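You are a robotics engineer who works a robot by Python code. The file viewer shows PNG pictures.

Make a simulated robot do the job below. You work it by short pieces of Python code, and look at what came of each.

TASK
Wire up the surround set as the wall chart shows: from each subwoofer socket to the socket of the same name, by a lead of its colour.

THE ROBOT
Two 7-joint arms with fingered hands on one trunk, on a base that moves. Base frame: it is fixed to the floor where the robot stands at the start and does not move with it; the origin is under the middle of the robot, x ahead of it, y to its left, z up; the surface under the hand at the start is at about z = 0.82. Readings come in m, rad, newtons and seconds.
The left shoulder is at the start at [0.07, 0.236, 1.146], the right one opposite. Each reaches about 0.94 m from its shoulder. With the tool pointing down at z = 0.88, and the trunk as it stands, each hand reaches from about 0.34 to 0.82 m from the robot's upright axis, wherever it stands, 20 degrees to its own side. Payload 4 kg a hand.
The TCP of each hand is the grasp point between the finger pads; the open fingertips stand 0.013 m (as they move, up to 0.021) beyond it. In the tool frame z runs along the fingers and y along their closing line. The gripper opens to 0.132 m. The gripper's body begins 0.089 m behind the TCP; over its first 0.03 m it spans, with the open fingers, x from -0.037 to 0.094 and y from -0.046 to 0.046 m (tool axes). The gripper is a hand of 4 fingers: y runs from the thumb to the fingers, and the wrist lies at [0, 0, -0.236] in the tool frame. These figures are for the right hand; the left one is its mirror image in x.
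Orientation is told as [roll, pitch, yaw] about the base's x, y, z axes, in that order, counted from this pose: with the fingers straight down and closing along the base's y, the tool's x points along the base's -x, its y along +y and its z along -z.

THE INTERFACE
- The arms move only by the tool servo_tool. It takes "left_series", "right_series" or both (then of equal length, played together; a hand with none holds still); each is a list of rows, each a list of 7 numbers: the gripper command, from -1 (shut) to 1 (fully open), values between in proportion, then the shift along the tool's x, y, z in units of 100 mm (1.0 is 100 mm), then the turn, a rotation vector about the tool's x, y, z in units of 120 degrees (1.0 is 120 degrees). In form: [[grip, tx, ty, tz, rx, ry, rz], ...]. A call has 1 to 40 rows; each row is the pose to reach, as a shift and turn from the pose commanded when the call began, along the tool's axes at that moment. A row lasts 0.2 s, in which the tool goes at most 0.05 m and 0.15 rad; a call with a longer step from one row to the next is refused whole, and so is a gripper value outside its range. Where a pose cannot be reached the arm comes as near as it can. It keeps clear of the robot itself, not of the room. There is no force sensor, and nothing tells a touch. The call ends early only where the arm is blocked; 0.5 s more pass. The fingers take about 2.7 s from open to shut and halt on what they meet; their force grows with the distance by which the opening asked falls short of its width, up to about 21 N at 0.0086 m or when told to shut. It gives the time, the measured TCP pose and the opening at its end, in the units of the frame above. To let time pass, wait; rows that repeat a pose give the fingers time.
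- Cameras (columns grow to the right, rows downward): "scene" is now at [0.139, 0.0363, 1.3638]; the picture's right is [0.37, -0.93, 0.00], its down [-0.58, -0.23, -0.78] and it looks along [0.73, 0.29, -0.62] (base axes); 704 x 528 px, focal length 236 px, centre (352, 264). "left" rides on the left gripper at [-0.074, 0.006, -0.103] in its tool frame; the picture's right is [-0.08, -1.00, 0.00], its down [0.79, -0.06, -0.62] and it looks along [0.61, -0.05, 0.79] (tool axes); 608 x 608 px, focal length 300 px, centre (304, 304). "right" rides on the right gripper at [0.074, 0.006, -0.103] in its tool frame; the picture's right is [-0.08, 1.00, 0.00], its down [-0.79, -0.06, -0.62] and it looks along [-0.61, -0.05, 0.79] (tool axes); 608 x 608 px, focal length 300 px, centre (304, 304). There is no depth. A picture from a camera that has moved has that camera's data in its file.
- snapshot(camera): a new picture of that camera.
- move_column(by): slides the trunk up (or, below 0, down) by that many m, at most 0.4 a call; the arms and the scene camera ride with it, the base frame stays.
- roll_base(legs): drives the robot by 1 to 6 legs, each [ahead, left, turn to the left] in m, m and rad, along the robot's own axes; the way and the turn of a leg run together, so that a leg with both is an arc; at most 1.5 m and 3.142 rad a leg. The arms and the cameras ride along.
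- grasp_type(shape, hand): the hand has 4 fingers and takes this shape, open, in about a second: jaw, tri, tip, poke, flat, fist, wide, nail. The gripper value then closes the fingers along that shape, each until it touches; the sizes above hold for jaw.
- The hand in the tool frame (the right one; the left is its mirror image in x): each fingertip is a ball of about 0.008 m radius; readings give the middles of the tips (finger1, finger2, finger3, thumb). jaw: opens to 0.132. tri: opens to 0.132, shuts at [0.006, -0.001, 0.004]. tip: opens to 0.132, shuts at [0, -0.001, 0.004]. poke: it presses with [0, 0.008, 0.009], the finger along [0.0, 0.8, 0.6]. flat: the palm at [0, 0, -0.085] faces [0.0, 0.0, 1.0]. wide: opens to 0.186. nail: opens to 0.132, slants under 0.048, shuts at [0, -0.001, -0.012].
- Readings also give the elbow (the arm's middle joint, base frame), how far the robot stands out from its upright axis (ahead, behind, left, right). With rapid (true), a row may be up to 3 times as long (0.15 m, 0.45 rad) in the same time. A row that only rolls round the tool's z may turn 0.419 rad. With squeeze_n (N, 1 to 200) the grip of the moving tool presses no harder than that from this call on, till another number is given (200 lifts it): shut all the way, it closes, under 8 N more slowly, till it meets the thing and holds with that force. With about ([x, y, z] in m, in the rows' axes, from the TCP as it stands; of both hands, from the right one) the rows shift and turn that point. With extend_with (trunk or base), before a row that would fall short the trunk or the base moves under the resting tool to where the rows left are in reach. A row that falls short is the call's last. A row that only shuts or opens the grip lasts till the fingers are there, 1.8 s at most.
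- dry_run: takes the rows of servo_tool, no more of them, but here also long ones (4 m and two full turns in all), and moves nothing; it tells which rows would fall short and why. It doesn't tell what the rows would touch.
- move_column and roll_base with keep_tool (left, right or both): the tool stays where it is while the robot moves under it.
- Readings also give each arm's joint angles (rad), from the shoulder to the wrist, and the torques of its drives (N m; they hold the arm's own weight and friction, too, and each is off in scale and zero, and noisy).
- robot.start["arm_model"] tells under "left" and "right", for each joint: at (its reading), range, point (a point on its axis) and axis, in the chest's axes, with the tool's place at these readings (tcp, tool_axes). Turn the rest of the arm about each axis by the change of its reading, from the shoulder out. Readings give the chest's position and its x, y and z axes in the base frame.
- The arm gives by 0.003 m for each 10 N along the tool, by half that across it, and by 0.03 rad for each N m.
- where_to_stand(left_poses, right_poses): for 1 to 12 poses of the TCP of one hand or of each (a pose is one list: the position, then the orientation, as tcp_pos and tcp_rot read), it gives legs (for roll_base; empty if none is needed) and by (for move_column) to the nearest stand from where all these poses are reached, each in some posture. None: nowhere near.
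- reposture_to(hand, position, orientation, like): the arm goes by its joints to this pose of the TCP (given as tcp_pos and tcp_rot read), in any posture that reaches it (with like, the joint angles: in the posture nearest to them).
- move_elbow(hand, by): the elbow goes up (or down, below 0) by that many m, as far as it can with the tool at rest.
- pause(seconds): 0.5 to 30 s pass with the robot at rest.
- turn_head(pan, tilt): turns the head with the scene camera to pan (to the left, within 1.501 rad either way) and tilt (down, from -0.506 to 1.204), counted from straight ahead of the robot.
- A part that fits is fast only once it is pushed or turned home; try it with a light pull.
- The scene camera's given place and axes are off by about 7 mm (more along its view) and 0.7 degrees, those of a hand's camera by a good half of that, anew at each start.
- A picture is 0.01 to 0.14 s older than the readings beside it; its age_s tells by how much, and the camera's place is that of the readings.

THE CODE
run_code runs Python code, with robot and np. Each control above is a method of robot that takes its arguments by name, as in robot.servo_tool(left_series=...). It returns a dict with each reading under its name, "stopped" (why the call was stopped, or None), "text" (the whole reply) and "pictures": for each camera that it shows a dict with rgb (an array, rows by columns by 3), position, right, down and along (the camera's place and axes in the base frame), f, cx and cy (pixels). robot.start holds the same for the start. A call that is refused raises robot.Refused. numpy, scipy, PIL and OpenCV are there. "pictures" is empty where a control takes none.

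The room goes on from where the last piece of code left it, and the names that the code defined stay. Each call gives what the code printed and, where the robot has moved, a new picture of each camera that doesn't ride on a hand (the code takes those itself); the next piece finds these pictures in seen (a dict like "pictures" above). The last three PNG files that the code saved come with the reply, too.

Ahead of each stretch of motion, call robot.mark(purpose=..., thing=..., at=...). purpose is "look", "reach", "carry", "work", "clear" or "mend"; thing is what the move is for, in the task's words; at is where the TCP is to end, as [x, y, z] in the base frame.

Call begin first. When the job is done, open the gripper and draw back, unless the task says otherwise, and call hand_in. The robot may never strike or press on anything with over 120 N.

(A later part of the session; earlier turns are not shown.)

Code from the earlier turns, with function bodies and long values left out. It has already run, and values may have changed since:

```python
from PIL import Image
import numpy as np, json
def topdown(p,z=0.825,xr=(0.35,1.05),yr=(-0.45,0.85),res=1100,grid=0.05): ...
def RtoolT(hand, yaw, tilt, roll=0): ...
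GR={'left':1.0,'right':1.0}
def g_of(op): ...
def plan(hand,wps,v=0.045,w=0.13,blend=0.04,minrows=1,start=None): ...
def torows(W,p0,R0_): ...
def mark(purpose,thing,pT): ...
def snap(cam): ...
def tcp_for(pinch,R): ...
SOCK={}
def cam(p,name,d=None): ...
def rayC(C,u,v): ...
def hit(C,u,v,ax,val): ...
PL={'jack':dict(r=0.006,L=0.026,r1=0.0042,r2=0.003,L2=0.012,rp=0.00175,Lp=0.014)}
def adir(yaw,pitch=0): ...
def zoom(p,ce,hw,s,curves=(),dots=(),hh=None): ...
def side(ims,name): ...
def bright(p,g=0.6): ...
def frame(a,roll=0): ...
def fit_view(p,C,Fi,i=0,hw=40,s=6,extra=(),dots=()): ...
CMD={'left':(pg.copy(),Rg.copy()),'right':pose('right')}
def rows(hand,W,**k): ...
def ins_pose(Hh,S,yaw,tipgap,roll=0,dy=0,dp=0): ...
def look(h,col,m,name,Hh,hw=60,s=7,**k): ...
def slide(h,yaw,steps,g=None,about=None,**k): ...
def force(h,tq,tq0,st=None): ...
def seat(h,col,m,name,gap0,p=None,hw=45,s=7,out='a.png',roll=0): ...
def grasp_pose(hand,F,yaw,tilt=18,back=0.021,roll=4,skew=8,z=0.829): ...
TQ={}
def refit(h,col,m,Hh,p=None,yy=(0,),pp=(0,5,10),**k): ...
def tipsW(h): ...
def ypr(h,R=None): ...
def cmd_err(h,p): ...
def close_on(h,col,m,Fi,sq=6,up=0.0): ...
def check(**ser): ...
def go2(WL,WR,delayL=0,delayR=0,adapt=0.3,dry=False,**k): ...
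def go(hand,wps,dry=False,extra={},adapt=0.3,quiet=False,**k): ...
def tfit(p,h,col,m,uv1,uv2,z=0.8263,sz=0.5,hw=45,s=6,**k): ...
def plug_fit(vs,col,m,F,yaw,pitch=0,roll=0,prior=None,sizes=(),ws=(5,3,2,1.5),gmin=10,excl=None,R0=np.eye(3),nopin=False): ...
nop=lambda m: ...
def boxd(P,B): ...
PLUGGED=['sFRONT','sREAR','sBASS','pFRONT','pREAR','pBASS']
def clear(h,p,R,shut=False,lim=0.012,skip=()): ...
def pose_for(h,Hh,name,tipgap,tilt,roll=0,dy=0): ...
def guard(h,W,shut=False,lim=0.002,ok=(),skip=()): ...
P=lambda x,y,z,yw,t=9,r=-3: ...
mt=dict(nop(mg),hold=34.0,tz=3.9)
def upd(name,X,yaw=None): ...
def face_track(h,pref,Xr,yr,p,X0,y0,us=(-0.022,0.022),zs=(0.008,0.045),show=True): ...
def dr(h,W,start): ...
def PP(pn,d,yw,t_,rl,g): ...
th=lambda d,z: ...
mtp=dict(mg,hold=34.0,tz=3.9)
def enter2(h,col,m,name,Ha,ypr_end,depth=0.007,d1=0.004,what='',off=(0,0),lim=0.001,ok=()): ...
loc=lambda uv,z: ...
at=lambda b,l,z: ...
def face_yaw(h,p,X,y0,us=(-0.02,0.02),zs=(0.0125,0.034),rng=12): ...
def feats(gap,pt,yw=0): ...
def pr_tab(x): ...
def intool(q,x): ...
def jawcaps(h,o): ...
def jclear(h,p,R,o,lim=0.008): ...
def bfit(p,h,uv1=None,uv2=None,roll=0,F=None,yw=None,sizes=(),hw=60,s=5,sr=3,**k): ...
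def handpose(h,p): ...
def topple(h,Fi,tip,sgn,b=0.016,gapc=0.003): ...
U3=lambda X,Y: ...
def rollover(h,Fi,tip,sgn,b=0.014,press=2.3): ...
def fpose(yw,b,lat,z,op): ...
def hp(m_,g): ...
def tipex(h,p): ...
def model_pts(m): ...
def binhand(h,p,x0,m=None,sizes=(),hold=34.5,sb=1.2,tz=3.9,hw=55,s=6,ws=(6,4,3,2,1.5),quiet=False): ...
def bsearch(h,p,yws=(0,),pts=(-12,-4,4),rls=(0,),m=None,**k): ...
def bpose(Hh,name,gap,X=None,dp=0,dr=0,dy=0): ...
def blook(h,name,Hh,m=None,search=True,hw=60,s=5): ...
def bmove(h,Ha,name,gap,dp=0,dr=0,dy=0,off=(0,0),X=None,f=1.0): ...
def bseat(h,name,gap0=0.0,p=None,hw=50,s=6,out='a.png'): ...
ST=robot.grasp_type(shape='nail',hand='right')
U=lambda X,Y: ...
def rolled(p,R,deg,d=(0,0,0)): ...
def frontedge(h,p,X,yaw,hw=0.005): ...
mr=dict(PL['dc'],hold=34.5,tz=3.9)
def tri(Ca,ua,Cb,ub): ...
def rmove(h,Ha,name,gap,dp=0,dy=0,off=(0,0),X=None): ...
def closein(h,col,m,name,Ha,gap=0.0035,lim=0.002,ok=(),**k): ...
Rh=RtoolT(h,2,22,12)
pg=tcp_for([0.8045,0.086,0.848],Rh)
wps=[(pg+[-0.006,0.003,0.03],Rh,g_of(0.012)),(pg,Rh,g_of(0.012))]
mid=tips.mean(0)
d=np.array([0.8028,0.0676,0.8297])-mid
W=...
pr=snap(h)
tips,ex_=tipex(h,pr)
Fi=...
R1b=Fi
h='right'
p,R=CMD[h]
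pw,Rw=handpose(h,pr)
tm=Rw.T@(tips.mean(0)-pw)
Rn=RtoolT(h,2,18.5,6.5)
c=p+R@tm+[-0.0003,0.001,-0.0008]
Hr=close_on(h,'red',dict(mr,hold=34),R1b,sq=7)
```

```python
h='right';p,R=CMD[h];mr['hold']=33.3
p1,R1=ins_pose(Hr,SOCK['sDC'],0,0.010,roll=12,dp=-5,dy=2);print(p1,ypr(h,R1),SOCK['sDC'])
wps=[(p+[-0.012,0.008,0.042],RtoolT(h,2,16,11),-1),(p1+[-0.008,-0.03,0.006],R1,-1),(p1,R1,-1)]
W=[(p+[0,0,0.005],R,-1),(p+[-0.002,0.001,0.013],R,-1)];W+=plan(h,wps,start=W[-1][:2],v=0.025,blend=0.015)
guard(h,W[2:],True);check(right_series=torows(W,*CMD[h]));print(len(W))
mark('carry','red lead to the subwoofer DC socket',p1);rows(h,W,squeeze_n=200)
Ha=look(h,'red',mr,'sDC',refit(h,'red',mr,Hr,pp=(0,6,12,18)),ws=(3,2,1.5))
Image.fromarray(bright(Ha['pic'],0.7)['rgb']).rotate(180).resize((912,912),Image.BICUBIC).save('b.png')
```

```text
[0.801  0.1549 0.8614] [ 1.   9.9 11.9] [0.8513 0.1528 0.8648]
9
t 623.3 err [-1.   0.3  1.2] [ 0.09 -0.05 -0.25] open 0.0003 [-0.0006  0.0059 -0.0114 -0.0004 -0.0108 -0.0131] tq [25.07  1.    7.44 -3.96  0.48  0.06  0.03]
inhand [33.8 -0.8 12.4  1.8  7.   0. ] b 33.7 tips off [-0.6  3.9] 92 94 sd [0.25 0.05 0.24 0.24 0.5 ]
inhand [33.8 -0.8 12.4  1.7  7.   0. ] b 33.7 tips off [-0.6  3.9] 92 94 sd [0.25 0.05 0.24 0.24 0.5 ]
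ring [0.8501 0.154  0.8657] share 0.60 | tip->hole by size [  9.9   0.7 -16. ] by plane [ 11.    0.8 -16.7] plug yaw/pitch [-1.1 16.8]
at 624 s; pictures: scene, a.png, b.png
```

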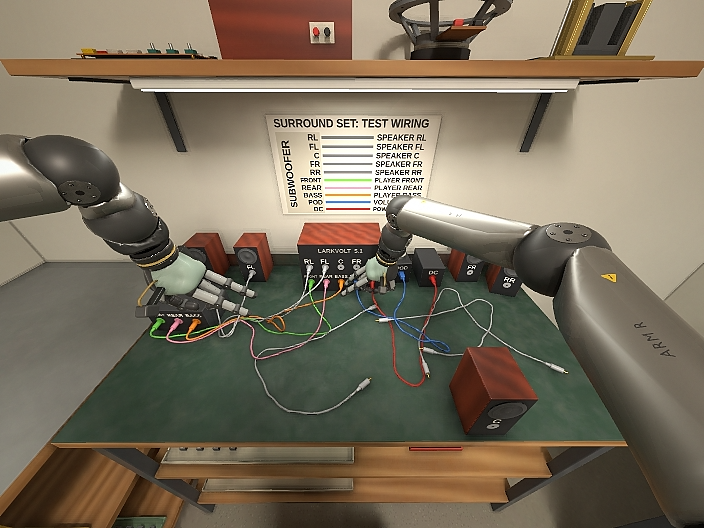

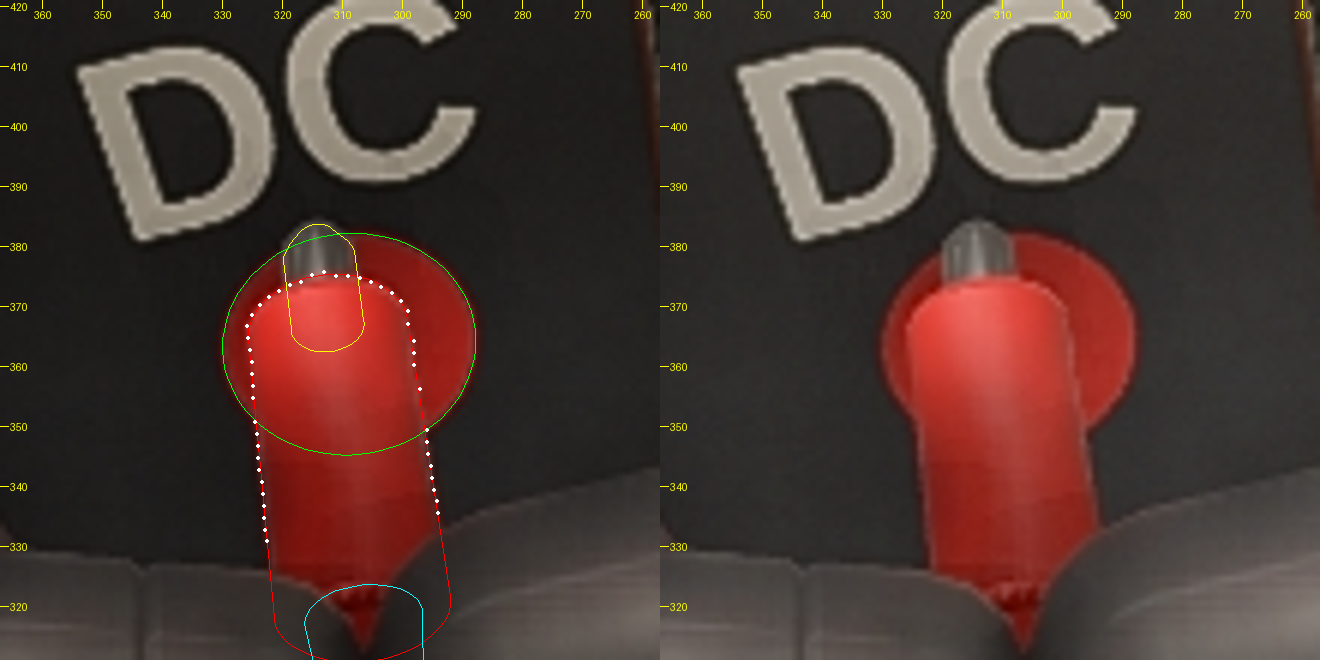

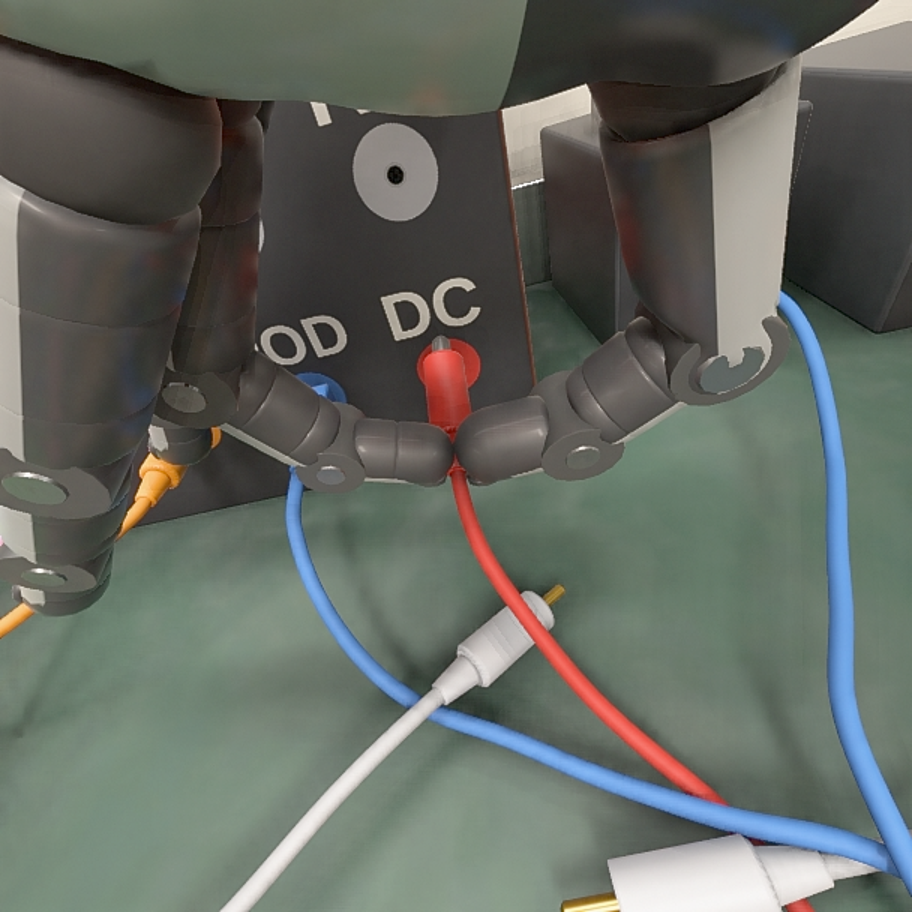

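```python
h='right';p1,R1=pose_for(h,Ha,'sDC',0.004,0.5,15,dy=1);p1=p1+(CMD[h][0]-Ha['pw'])*0.5+[0,0.0008,0.0006]
print(ypr(h,R1),clear(h,p1+[0.007,0,0],R1,True,0.01))
W=plan(h,[(p1,R1,-1)],start=CMD[h],v=0.008,w=0.06);guard(h,W,True);check(right_series=torows(W,*CMD[h]));rows(h,W)
Ha=look(h,'red',mr,'sDC',refit(h,'red',mr,Ha,pp=(-3,0,4)),ws=(3,2,1.5))
```

```text
[ 1.3  0.5 15. ] ['front-sub 5', 'front-sBASS 7', 'palm0-sub 2', 'palm1-sub 6']
t 625.3 err [ 1.8  2.3 -0.9] [-0.22 -0.04  0.2 ] open 0.0003 [-0.0006  0.0059 -0.0114 -0.0004 -0.0108 -0.0131] tq [26.49  0.92  3.09 -5.73  0.07  0.32  0.09]
inhand [33.7 -0.7 12.3  2.1  6.8  0. ] b 33.6 tips off [-0.5  3.9] 103 104 sd [0.25 0.05 0.24 0.24 0.5 ]
inhand [33.8 -0.8 12.3  2.   6.8  0. ] b 33.6 tips off [-0.5  3.9] 102 104 sd [0.24 0.05 0.24 0.24 0.49]
ring [0.8501 0.1522 0.8669] share 0.81 | tip->hole by size [ 1.9 -1.8  1.3] by plane [ 3.1 -1.6  0.5] plug yaw/pitch [1.4 7.7]
at 626 s; pictures: scene, a.png
```

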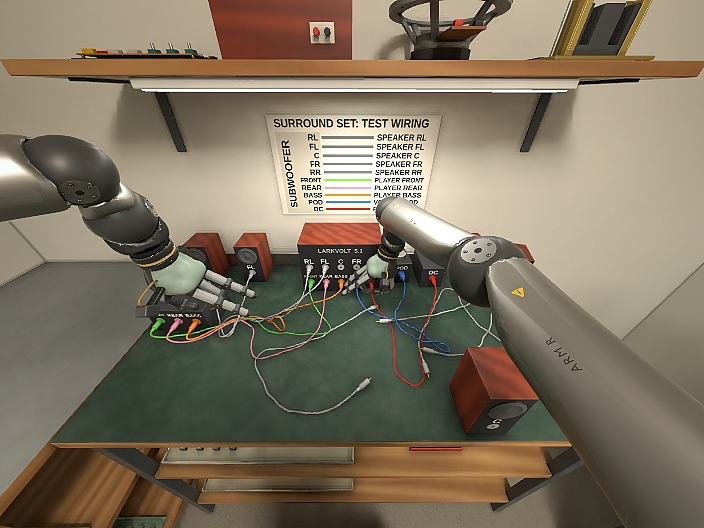

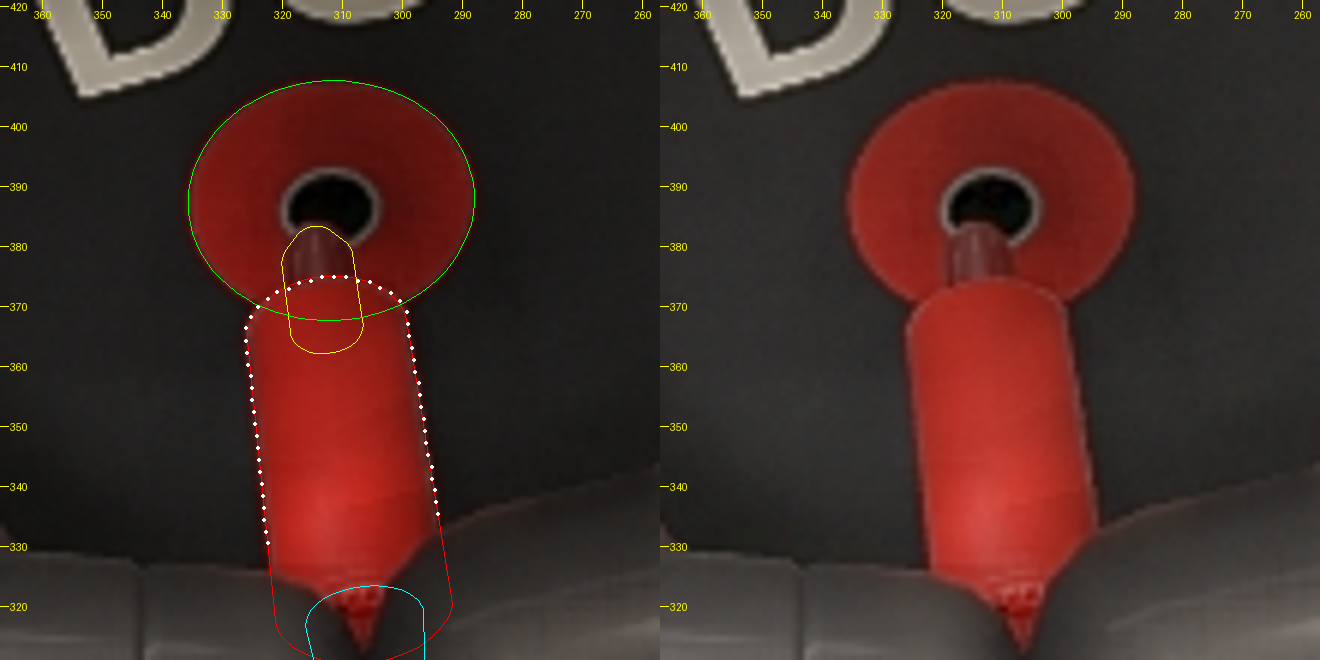

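```python
h='right';He=enter2(h,'red',mr,'sDC',Ha,(3.5,7,13),depth=0.0068,d1=0.004,what='red plug into the subwoofer DC socket',off=(0,-0.2),lim=0.0005)
print(cmd_err(h,He['pic'])*1000,(tipex(h,He['pic'])[0].mean(0)-He['X'])*1000)
```

```text
t 627.7 err [-2.2 -0.2 -2.9] [-0.06  0.28 -0.2 ] open 0.0003 [-0.0001  0.0057 -0.01    0.0004 -0.0117 -0.0122] tq [29.54  2.88  6.61 -6.19  2.05 -0.93  0.03]
  force [8.1 1.4 1.5]
inhand [33.1 -2.6  6.4 -1.5 -1.4  0. ] b 33.3 tips off [-1.2  3.9] 73 75 sd [0.21 0.06 0.21 0.33 0.4 ]
inhand [33.1 -2.6  6.4 -1.7 -1.4  0. ] b 33.3 tips off [-1.3  3.9] 77 78 sd [0.18 0.05 0.18 0.27 0.34]
ring [0.8511 0.1528 0.8659] share 0.76 | tip->hole by size [-3.2 -0.  -0.1] by plane [-2.9  0.  -0.3] plug yaw/pitch [0.2 4.6]
[ 1.6117 -1.3626  2.2106] [-39.3531  -2.3411   0.1915]
at 629 s; pictures: scene, a.png
```

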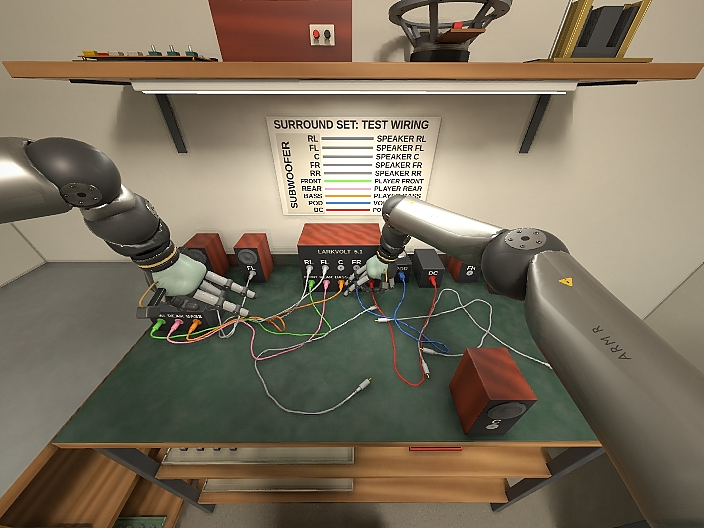

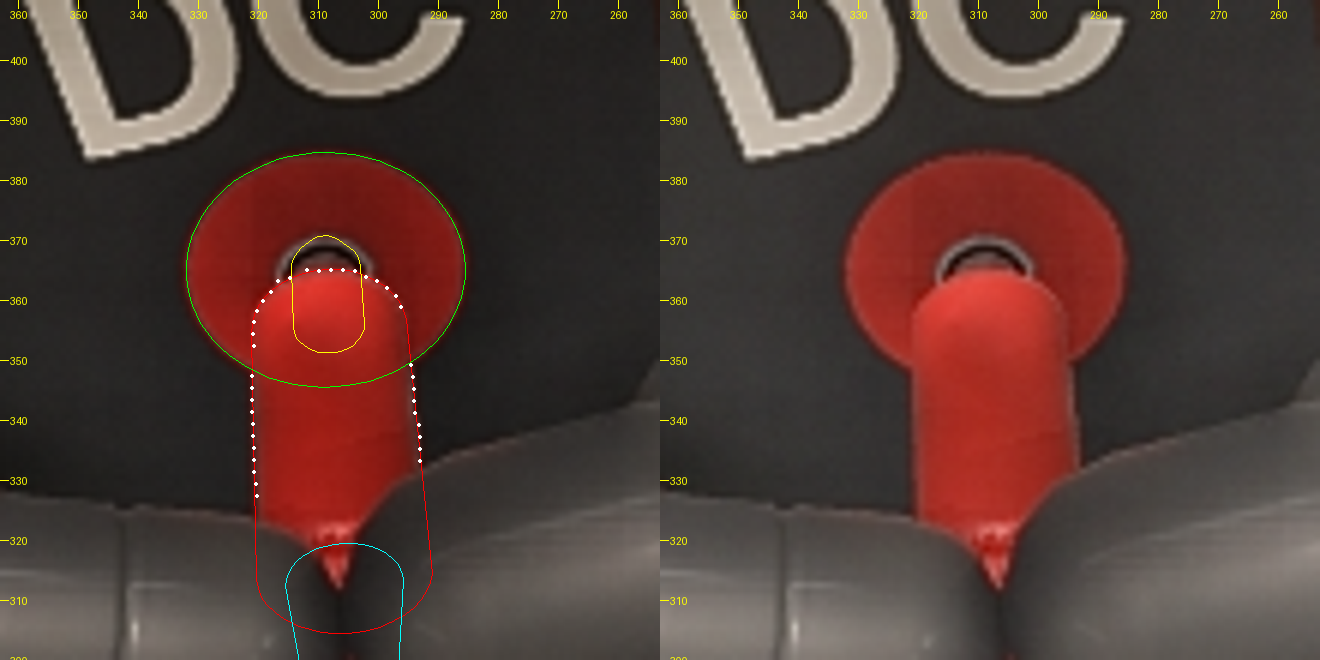

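```python
h='right';p,R=CMD[h];print(clear(h,p+[0.006,0,0.002],R,True,0.008))
slide(h,0,[(0.2,0.2,2),(1.2,0.3,3.6),(3.5,0.3,3.8),(6,0.3,3.8),(8.5,0.3,3.8),(11,0.3,3.8)],squeeze_n=200);print(force(h,ST[h+'_joint torques'],TQ[h]))
S_=seat(h,'red',mr,'sDC',0.0,out='a.png');e=cmd_err(h,S_['pic']);print(e*1000)
```

```text
['front-sub 4', 'palm0-sub 5', 'palm1-sub 6']
t 632.1 err [-5.5  1.2 -1.1] [-0.07  0.68 -0.2 ] open 0.0003 [-0.0001  0.0057 -0.01    0.0004 -0.0117 -0.0122] tq [33.38  3.17  5.83 -9.41  4.6  -2.53 -0.03]
[20.   2.   0.8]
gap -0.4 mm yaw/pitch [-2.2 -0.1] 41 42 ring moved [ 0.5 -2.7  1.7] share 0.72 tips [-32.6  -1.1   4.1]
[5.7356 0.4809 1.1872]
at 632 s; pictures: scene, a.png
```

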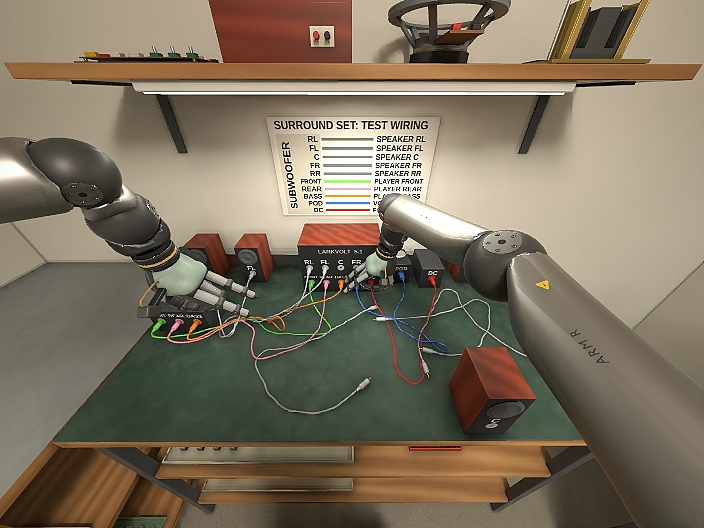

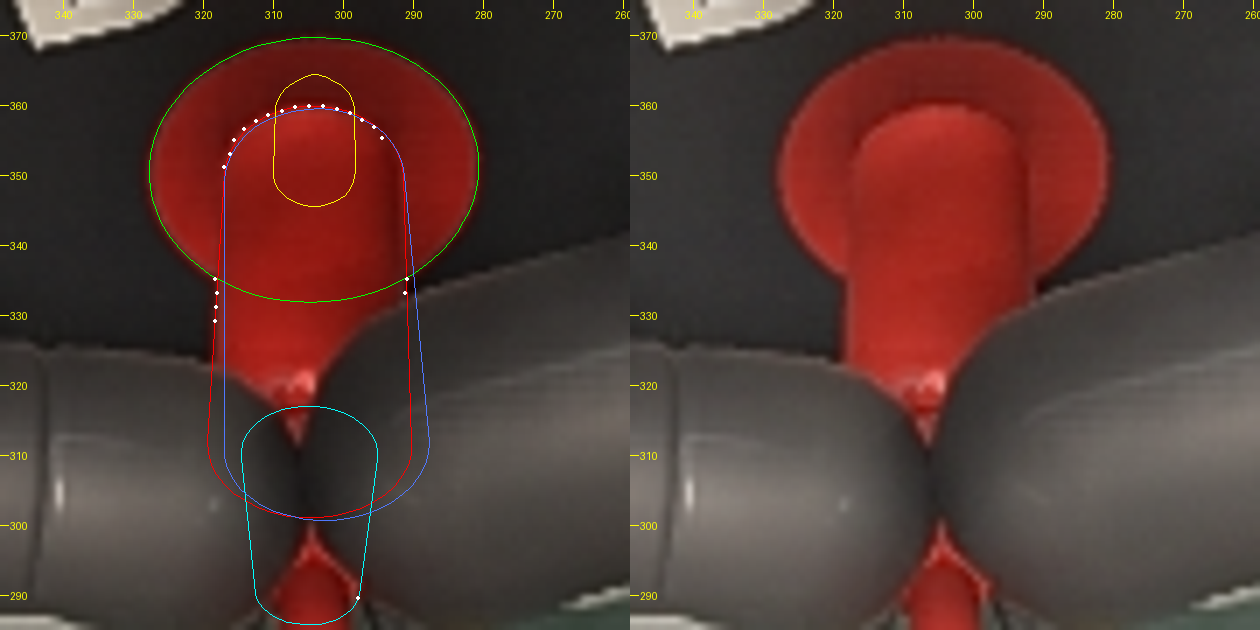

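```python
h='right';p,R=CMD[h];q=p+[-0.0085,-0.0005,-0.0012]
mark('work','light pull on the plug in the subwoofer DC socket',q)
rows(h,[(p+[-0.004,0,-0.0005],R,-1),(q,R,-1)]);print('pull',force(h,ST[h+'_joint torques'],TQ[h]))
print(clear(h,q,R,False,0.012));mark('clear','plug in the subwoofer DC socket',q+[-0.06,-0.03,0.06])
rows(h,[(q,R,g_of(0.014)),(q+[-0.004,0,0.014],R,g_of(0.014))])
S_=seat(h,'red',mr,'sDC',0.0,out='b.png');PLUGGED.append('sDC')
Rh=RtoolT(h,35,8,4);pg=tcp_for([0.735,0.075,0.94],Rh)
wps=[(CMD[h][0]+[-0.03,-0.008,0.025],R,None),(pg,Rh,None)]
W=plan(h,wps,start=CMD[h],v=0.035,blend=0.02);guard(h,W)
mark('reach','grey lead for FR',pg);go(h,wps,v=0.035,blend=0.02)
pr=snap(h);Image.fromarray(bright(pr,0.7)['rgb']).rotate(180).resize((1216,1216),Image.BICUBIC).save('a.png')
ps=snap('scene');topdown(ps,xr=(0.40,0.95),yr=(-0.40,0.50),res=1500).save('c.png')
```

```text
t 633.0 err [ 2.5  1.5 -0.3] [-0.    0.17 -0.13] open 0.0003 [-0.0001  0.0057 -0.01    0.0004 -0.0117 -0.0122] tq [26.65  0.16  5.57 -4.23  0.07  0.56 -0.01]
pull [-1.   1.4  0.8]
['front-sub 10', 'palm0-sub 9', 'palm1-sub 9']
t 635.2 err [-0.3  0.2 -1. ] [-0.06  0.17 -0.14] open 0.0148 [ 0.0003  0.0155 -0.011   0.0001 -0.0168 -0.0132] tq [26.13  1.93  5.72 -3.98  0.22  0.06  0.09]
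gap -0.1 mm yaw/pitch [-0.9 -0.6] 89 101 ring moved [0.1 0.1 1.6] share 0.64 tips [-40.5   0.3  20.1]
right t 637.8 p [0.7348 0.08   0.9287] open 0.0149 q [ 1.96  0.41 -1.99  1.33 -1.24  0.43  0.34] elb [ 0.47 -0.13  1.26] stopped None
  err [-0.1  1.7 -0.4] [ 0.14  0.05 -0.23] tq [22.31  0.24  7.48 -4.95  0.    0.04 -0.01]
at 638 s; pictures: scene, b.png, a.png, c.png
```

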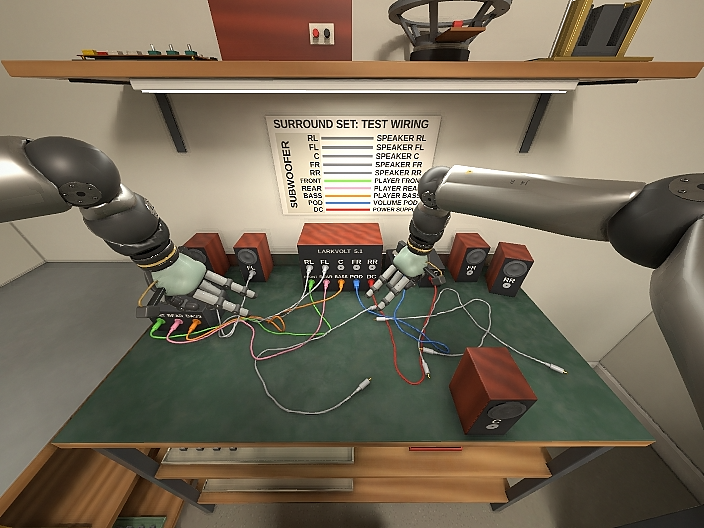

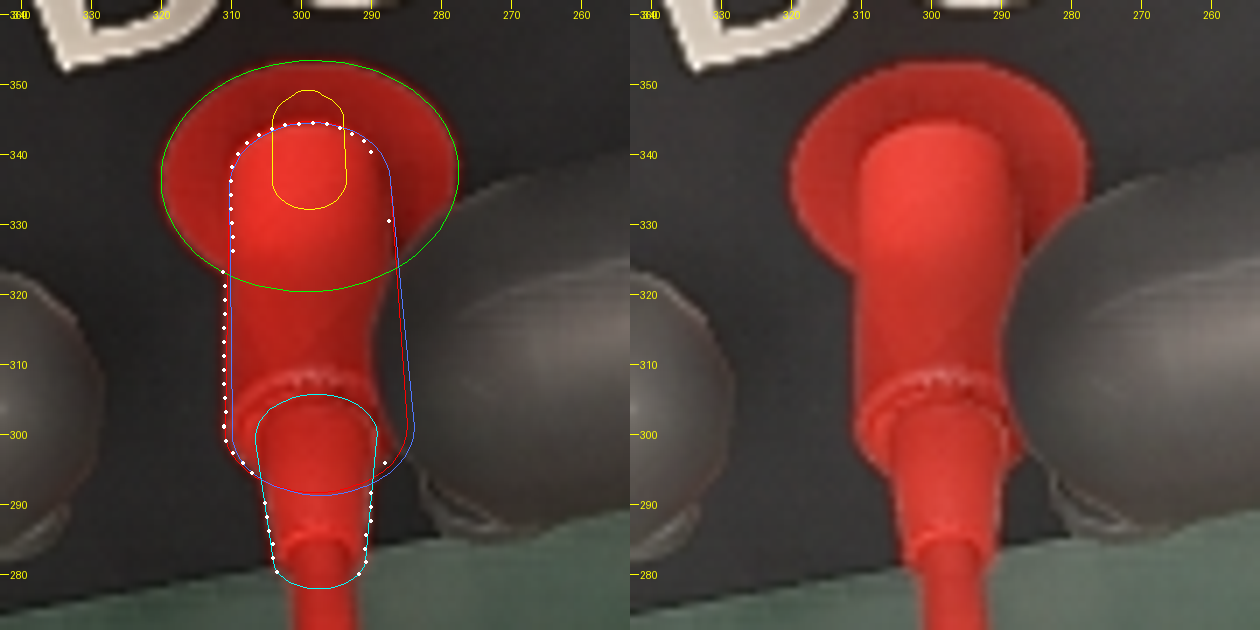

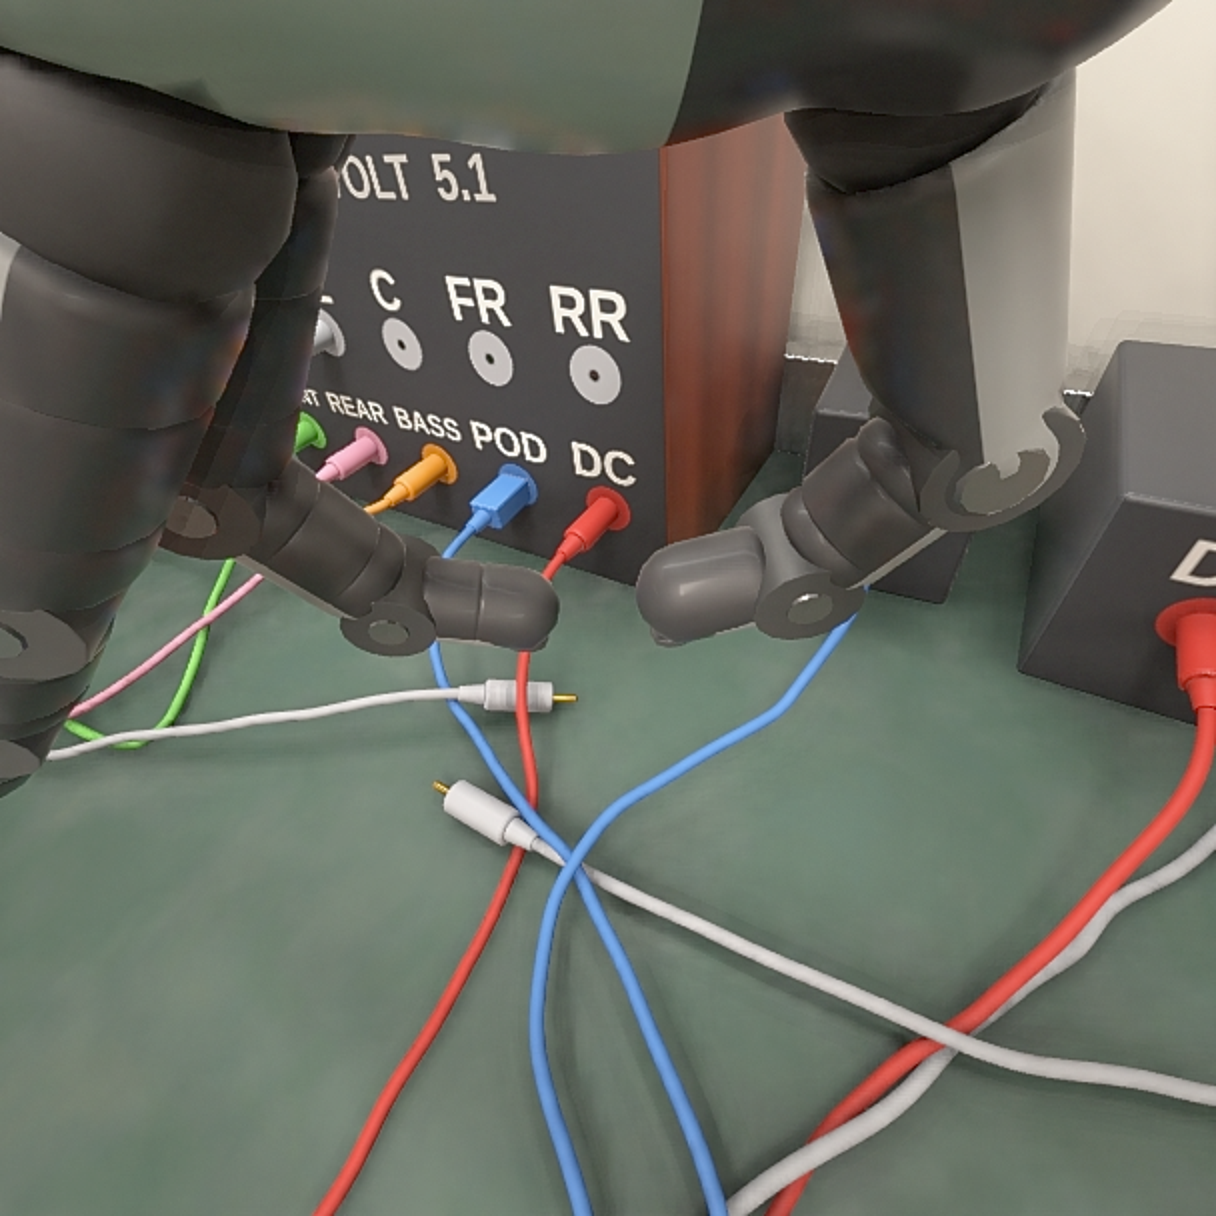

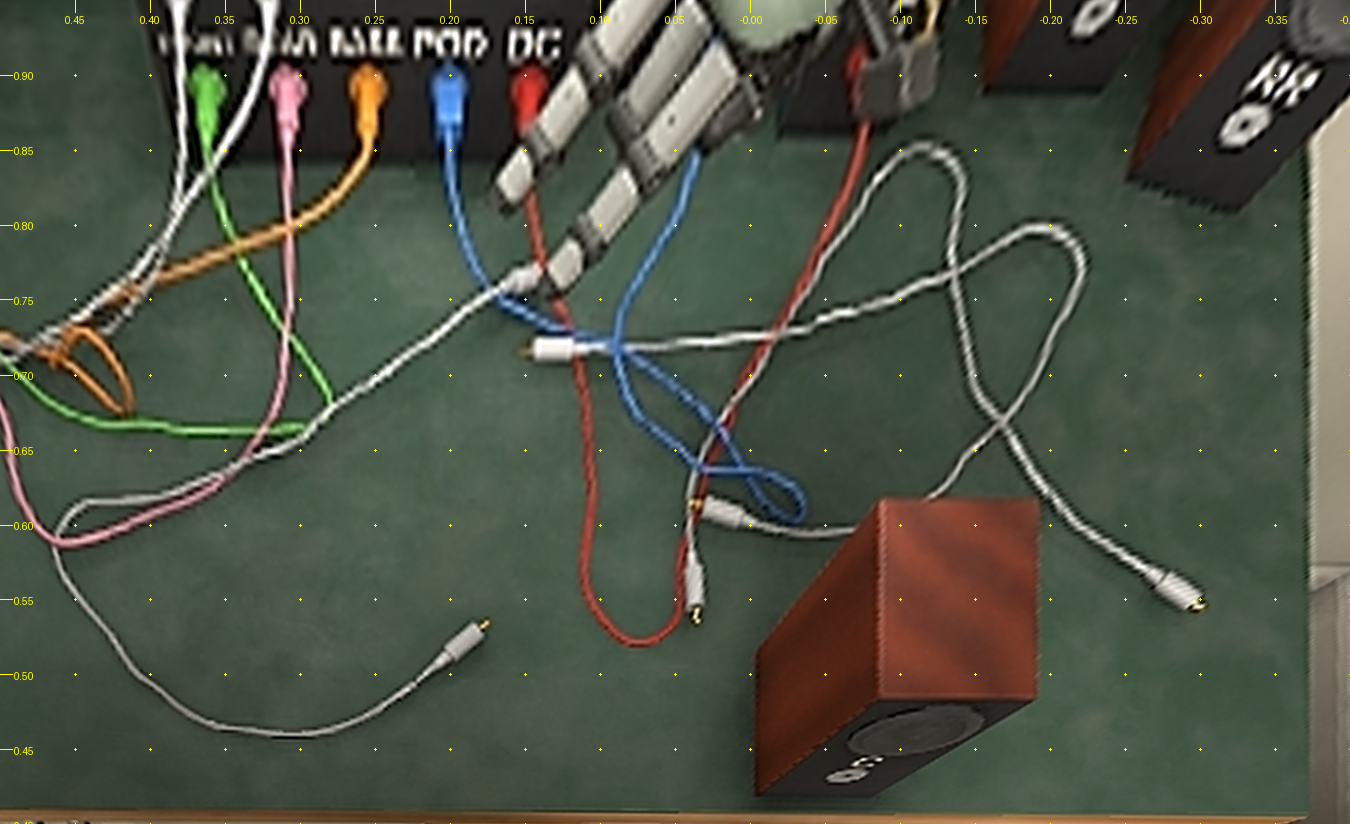

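```python
h='right';C=cam(pr,h);P_g=pr
Sb=bseat(h,'sPOD',0.0,p=pr,out='b.png',hw=25,s=12)
for nm,col,m_ in (('sBASS','or2',PL['jack']),('sDC','red',mr)):
    try: seat(h,col,m_,nm,0.0,p=pr,out='c.png',hw=25,s=12)
    except Exception as e: print(e)
G3=tfit(pr,h,'grey',mtp,U(552,696),U(485,695),z=0.827,sz=3);G4=tfit(pr,h,'grey',mtp,U(452,796),U(510,830),z=0.827,sz=3);side([G3['im'],G4['im']],'a.png')
for G in (G3,G4):
    Sx=frame(adir(G['x'][3]));print('tail',G['F']-G['R'][:,0]*0.0345)
    for n_,z,pts in (('blue',0.824,[(436,655),(445,690),(462,718),(490,760),(520,805),(570,858),(600,930)]),('red',0.83,[(525,660),(522,720),(532,790),(518,860),(480,945)]),('blue2',0.832,[(700,758),(620,808),(575,860),(550,920)])):
        print(' ',n_,[tuple((Sx.T@(hit(C,*U(*q),2,z)-G['F'])*1000).round(0)[:2].tolist()) for q in pts])
```

```text
gap -0.3 mm y/p/r [ 2.6  0.2 -0.1] 46 92 ring moved [-8.4 -6.5  5.9] share 0.17 tips [-111.2 -118.8   70.1]
gap 0.2 mm yaw/pitch [ 0.1 -0.2] 61 64 ring moved [-2.7 -0.9  1.3] share 0.49 tips [-116.8 -174.5   74.7]
gap 0.2 mm yaw/pitch [-0.6 -0.4] 65 71 ring moved [-3.3 -1.4  2.4] share 0.71 tips [-116.3  -73.7   73.7]
grey [772.4 138.2 827.7 -64.8  -2.3   0. ] 113 130
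grey [721.1 144.8 826.6  89.5   0.2  -0. ] 130 149
tail [0.7578 0.1694 0.8291]
  blue [(-57.0, 25.0), (-47.0, 5.0), (-35.0, -8.0), (-19.0, -27.0), (-4.0, -45.0), (16.0, -63.0), (28.0, -84.0)]
  red [(-13.0, 18.0), (-9.0, -13.0), (1.0, -42.0), (1.0, -67.0), (-6.0, -92.0)]
  blue2 [(59.0, -28.0), (32.0, -48.0), (20.0, -66.0), (14.0, -85.0)]
tail [0.7208 0.1103 0.8265]
  blue [(56.0, -49.0), (38.0, -36.0), (22.0, -28.0), (-1.0, -19.0), (-22.0, -9.0), (-48.0, -2.0), (-68.0, 12.0)]
  red [(13.0, -62.0), (-4.0, -36.0), (-25.0, -14.0), (-36.0, 8.0), (-41.0, 34.0)]
  blue2 [(-72.0, -52.0), (-56.0, -22.0), (-53.0, 0.0), (-56.0, 19.0)]
at 638 s; pictures: b.png, c.png, a.png
```

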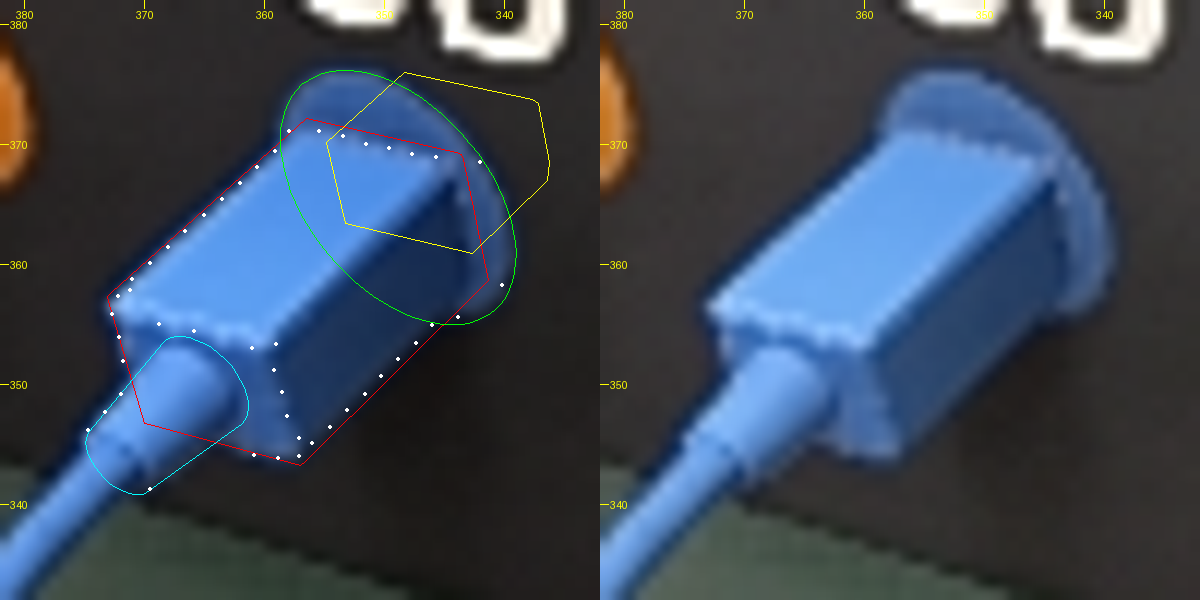

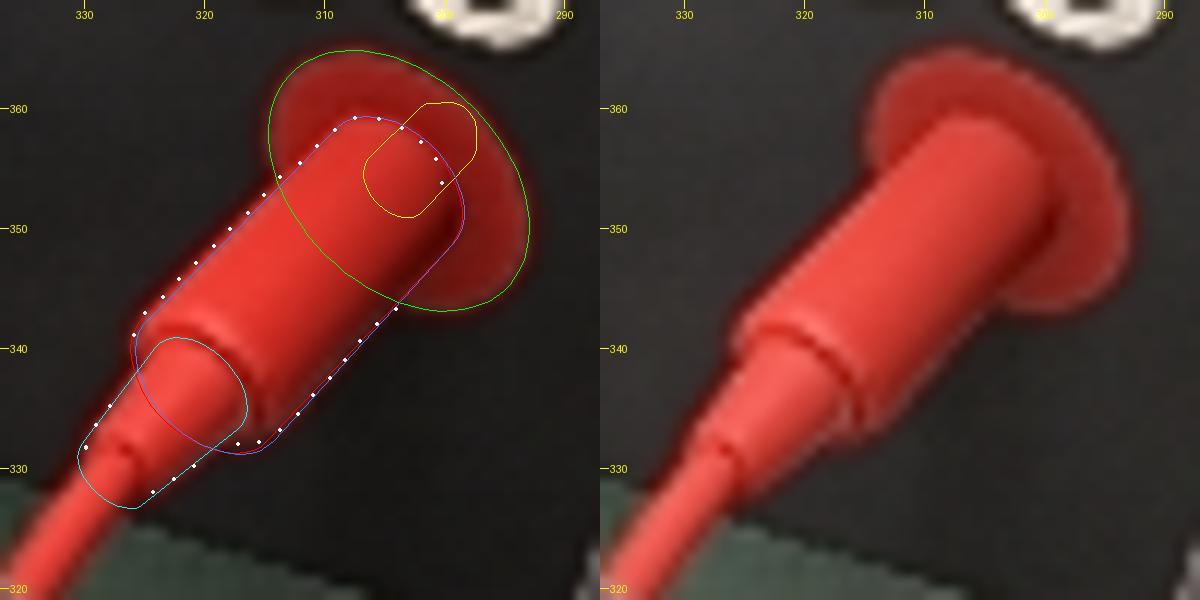

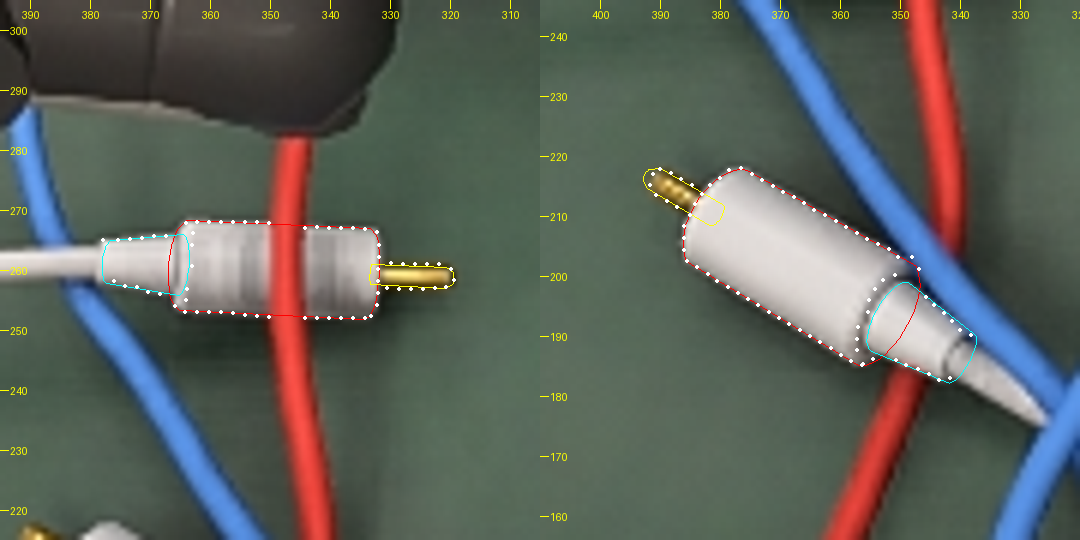

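```python
gk3=dict(tilt=27,roll=7,skew=-13,back=0.0355,z=0.8328)
pg,Rg=grasp_pose('left',G3['F'],G3['x'][3],**gk3);print(pg,ypr('left',Rg),clear('left',pg,Rg,False,0.02),clear('left',pg,Rg,True,0.02))
hv=pg+[-0.004,0.004,0.02]
WL=plan('left',[(hv+[-0.04,0.02,0.06],Rg,g_of(0.014)),(hv,Rg,g_of(0.014))],start=CMD['left'],blend=0.03);guard('left',WL)
WR=plan('right',[(np.array([0.70,-0.13,1.01]),RtoolT('right',70,12,4),None)],start=CMD['right']);guard('right',WR)
go2(WL,WR,delayL=2,dry=True)
mark('reach','grey lead for C',pg);go2(WL,WR,delayL=2,adapt=0)
h='left';pl=snap(h);tips,ex_=tipex(h,pl);print(tips);C=cam(pl,h)
G3b=plug_fit([(pl,C)],'grey',mtp,G3['F'],G3['x'][3],pitch=-2,prior=lambda x:[(x[2]-827.2)/1.5,x[4]/4],excl=ex_,ws=(6,4,3,2,1.5));G3b['pic']=pl;print(G3b['x'].round(1),G3b['n'],G3b['N'],G3b['F']-G3b['R'][:,0]*0.0345)
side([fit_view(pl,C,G3b,0,60,5),Image.fromarray(bright(pl,0.7)['rgb']).rotate(180)],'a.png')
```

```text
[0.7578 0.1645 0.823 ] [-51.8  27.   -7. ] ['thumb-table 4', 'thumb-sBASS 18', 'thumb-sPOD 6'] ['thumb-sBASS 18', 'thumb-sPOD 6', 'rear-table -9']
14 rows ok
left t 641.9 p [0.7543 0.1675 0.8439] open 0.0145 q [ 1.81  0.21 -2.1   1.34 -0.64  0.29  0.43] elb [0.5  0.5  1.22] stopped None
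  err [ 0.5 -1.   0.9] [ 0.24 -0.06 -0.14] tq [24.46  0.22  8.1  -4.15  0.95 -0.14  0.08]
right t 641.9 p [ 0.6994 -0.1308  1.0093] open 0.0149 q [ 2.23  0.68 -2.29  1.23 -1.38  0.75 -0.76] elb [ 0.4  -0.21  1.31] stopped None
  err [-0.6 -0.8 -0.7] [ 0.16  0.1  -0.21] tq [20.77 -4.42  6.85 -5.67 -0.05  0.22  0.03]
[[0.7398 0.166  0.8544]
 [0.7639 0.1862 0.8512]]
[779.5 137.6 826.4 -55.6  -1.    0. ] 63 98 [0.76   0.1661 0.8271]
at 642 s; pictures: scene, a.png
```

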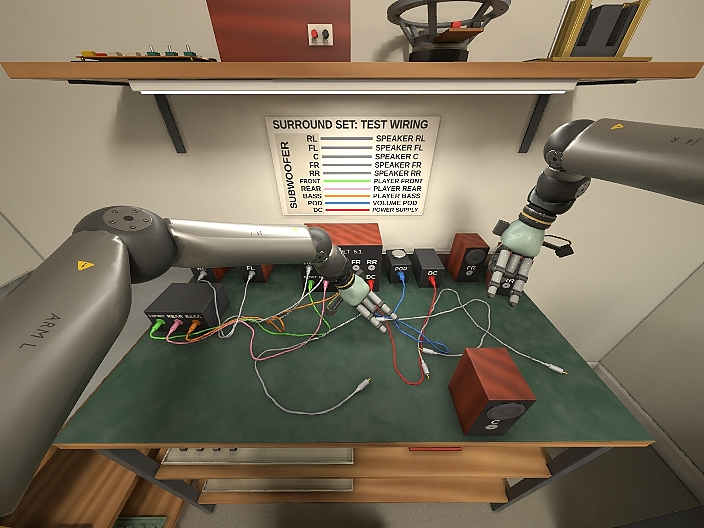

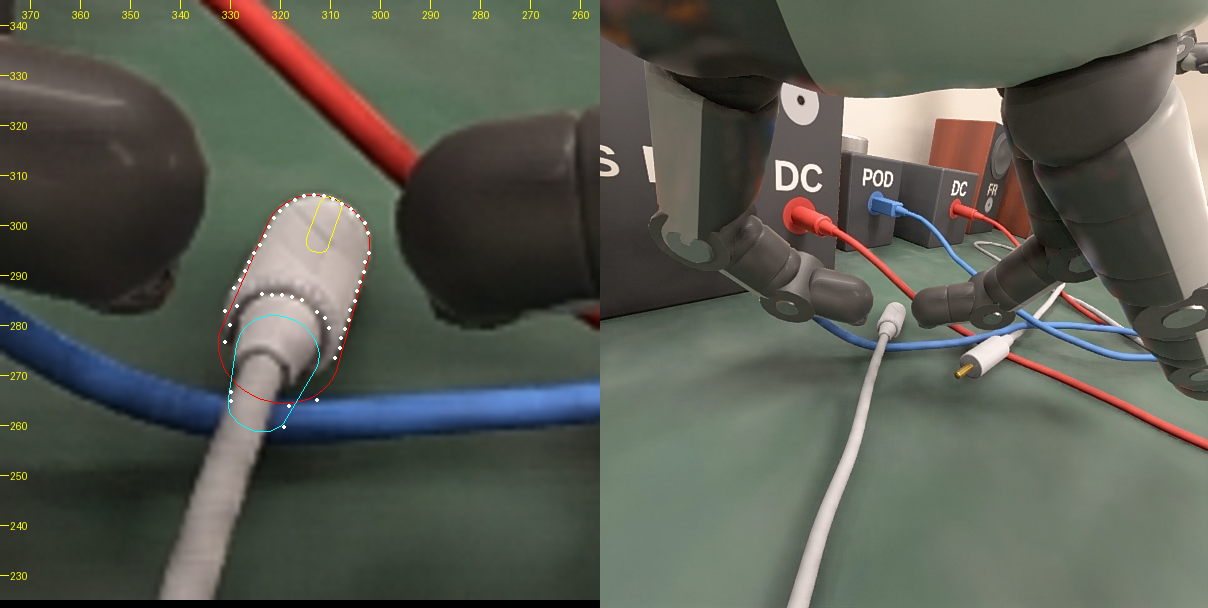

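```python
h='left';best=None
for pt_ in (-4,-9,-14):
  for dd in (0,0.004):
    F0=np.array([0.776,0.139,0.826])+adir(-58)*dd
    Fi=plug_fit([(pl,C)],'grey',mt,F0,-60,pitch=pt_,prior=lambda x:[(x[2]-826)/0.7],excl=ex_,ws=(6,4,3,2,1.5));print(Fi['x'].round(1),Fi['n'],Fi['N'],Fi['F']-Fi['R'][:,0]*0.0345)
    if best is None or Fi['n']>best['n']: best=Fi
G3b=best;G3b['pic']=pl
side([fit_view(pl,C,G3b,0,50,6),zoom(bright(pl,0.8),(318,285),50,6)],'a.png')
```

```text
[779.9 136.8 826.  -57.5  -1.2   0. ] 79 93 [0.7614 0.1659 0.8267]
[779.9 136.7 826.  -57.5  -1.2   0. ] 81 91 [0.7614 0.1658 0.8267]
[779.9 136.8 826.  -57.5  -1.2   0. ] 79 93 [0.7614 0.1658 0.8267]
[779.9 136.8 826.  -57.5  -1.3   0. ] 78 95 [0.7614 0.1658 0.8268]
[779.4 137.6 825.9 -54.2 -15.2  -0. ] 48 77 [0.76   0.1647 0.8349]
[779.5 137.6 825.8 -54.2 -15.9   0. ] 46 77 [0.7601 0.1645 0.8352]
at 642 s; pictures: a.png
```

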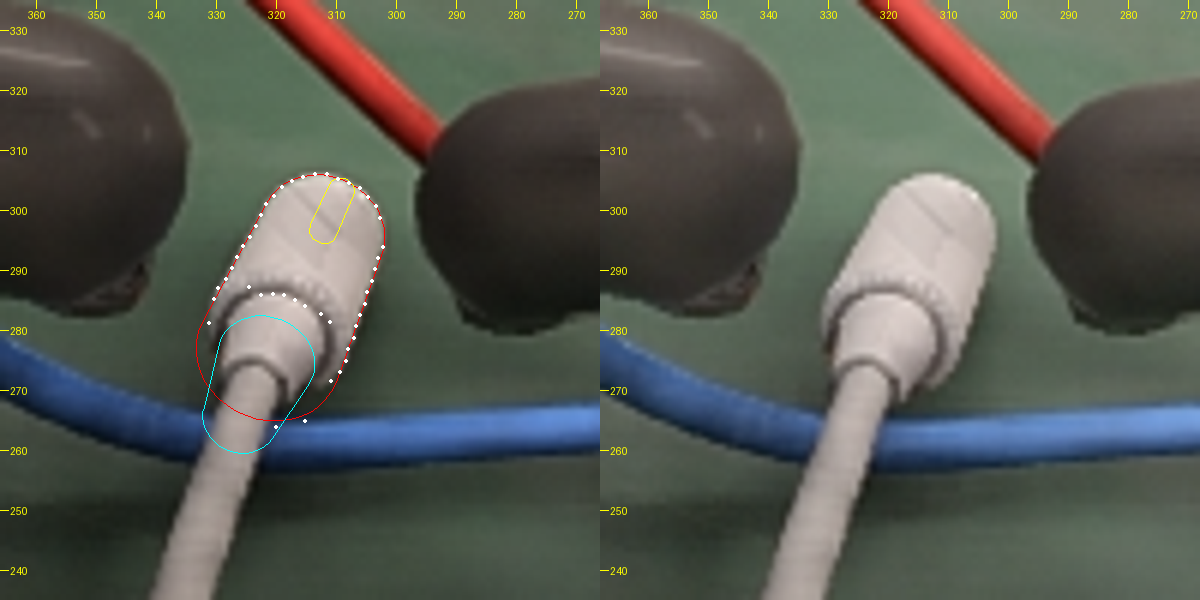

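```python
h='left';C=cam(pl,h);F=hit(C,311.7,296.6,2,0.826);print(F)
def onsphere(C,uv,F,L):
    o,d=rayC(C,*uv);d=d/np.linalg.norm(d);b=(F-o)@d;disc=b*b-((F-o)@(F-o)-L*L);return o+d*(b-np.sqrt(disc))
T=onsphere(C,(324.3,270.3),F,0.0362);B=onsphere(C,(320.3,279.3),F,0.0263);print(T,B,[np.degrees([np.arctan2(*(F-Q)[[1,0]]),np.arcsin((F-Q)[2]/np.linalg.norm(F-Q))]) for Q in (T,B)])
Fi=plug_fit([(pl,C)],'grey',{k:v for k,v in mt.items() if k!='rg'},F,-58,pitch=-7,prior=lambda x:[(x[2]-826)/0.7],excl=ex_,ws=(2,1.5));print(Fi['x'].round(1),Fi['n'],Fi['N'],Fi['F']-Fi['R'][:,0]*0.0345)
side([fit_view(pl,C,Fi,0,50,6)],'a.png')
for q in [(355,270),(335,263),(315,261.5),(295,262.5),(275,264)]: print(hit(C,*q,2,0.8235))
```

```text
[0.7798 0.1365 0.826 ]
[0.7603 0.1668 0.8296] [0.7657 0.1585 0.8289] [array([-57.1534,  -5.7085]), array([-57.2855,  -6.3953])]
[780.  136.8 825.7 -55.9  -7.6   0. ] 74 79 [0.7608 0.1651 0.8303]
[0.775  0.1721 0.8235]
[0.765  0.1682 0.8235]
[0.7585 0.1611 0.8235]
[0.7533 0.1523 0.8235]
[0.7481 0.1425 0.8235]
at 642 s; pictures: a.png
```

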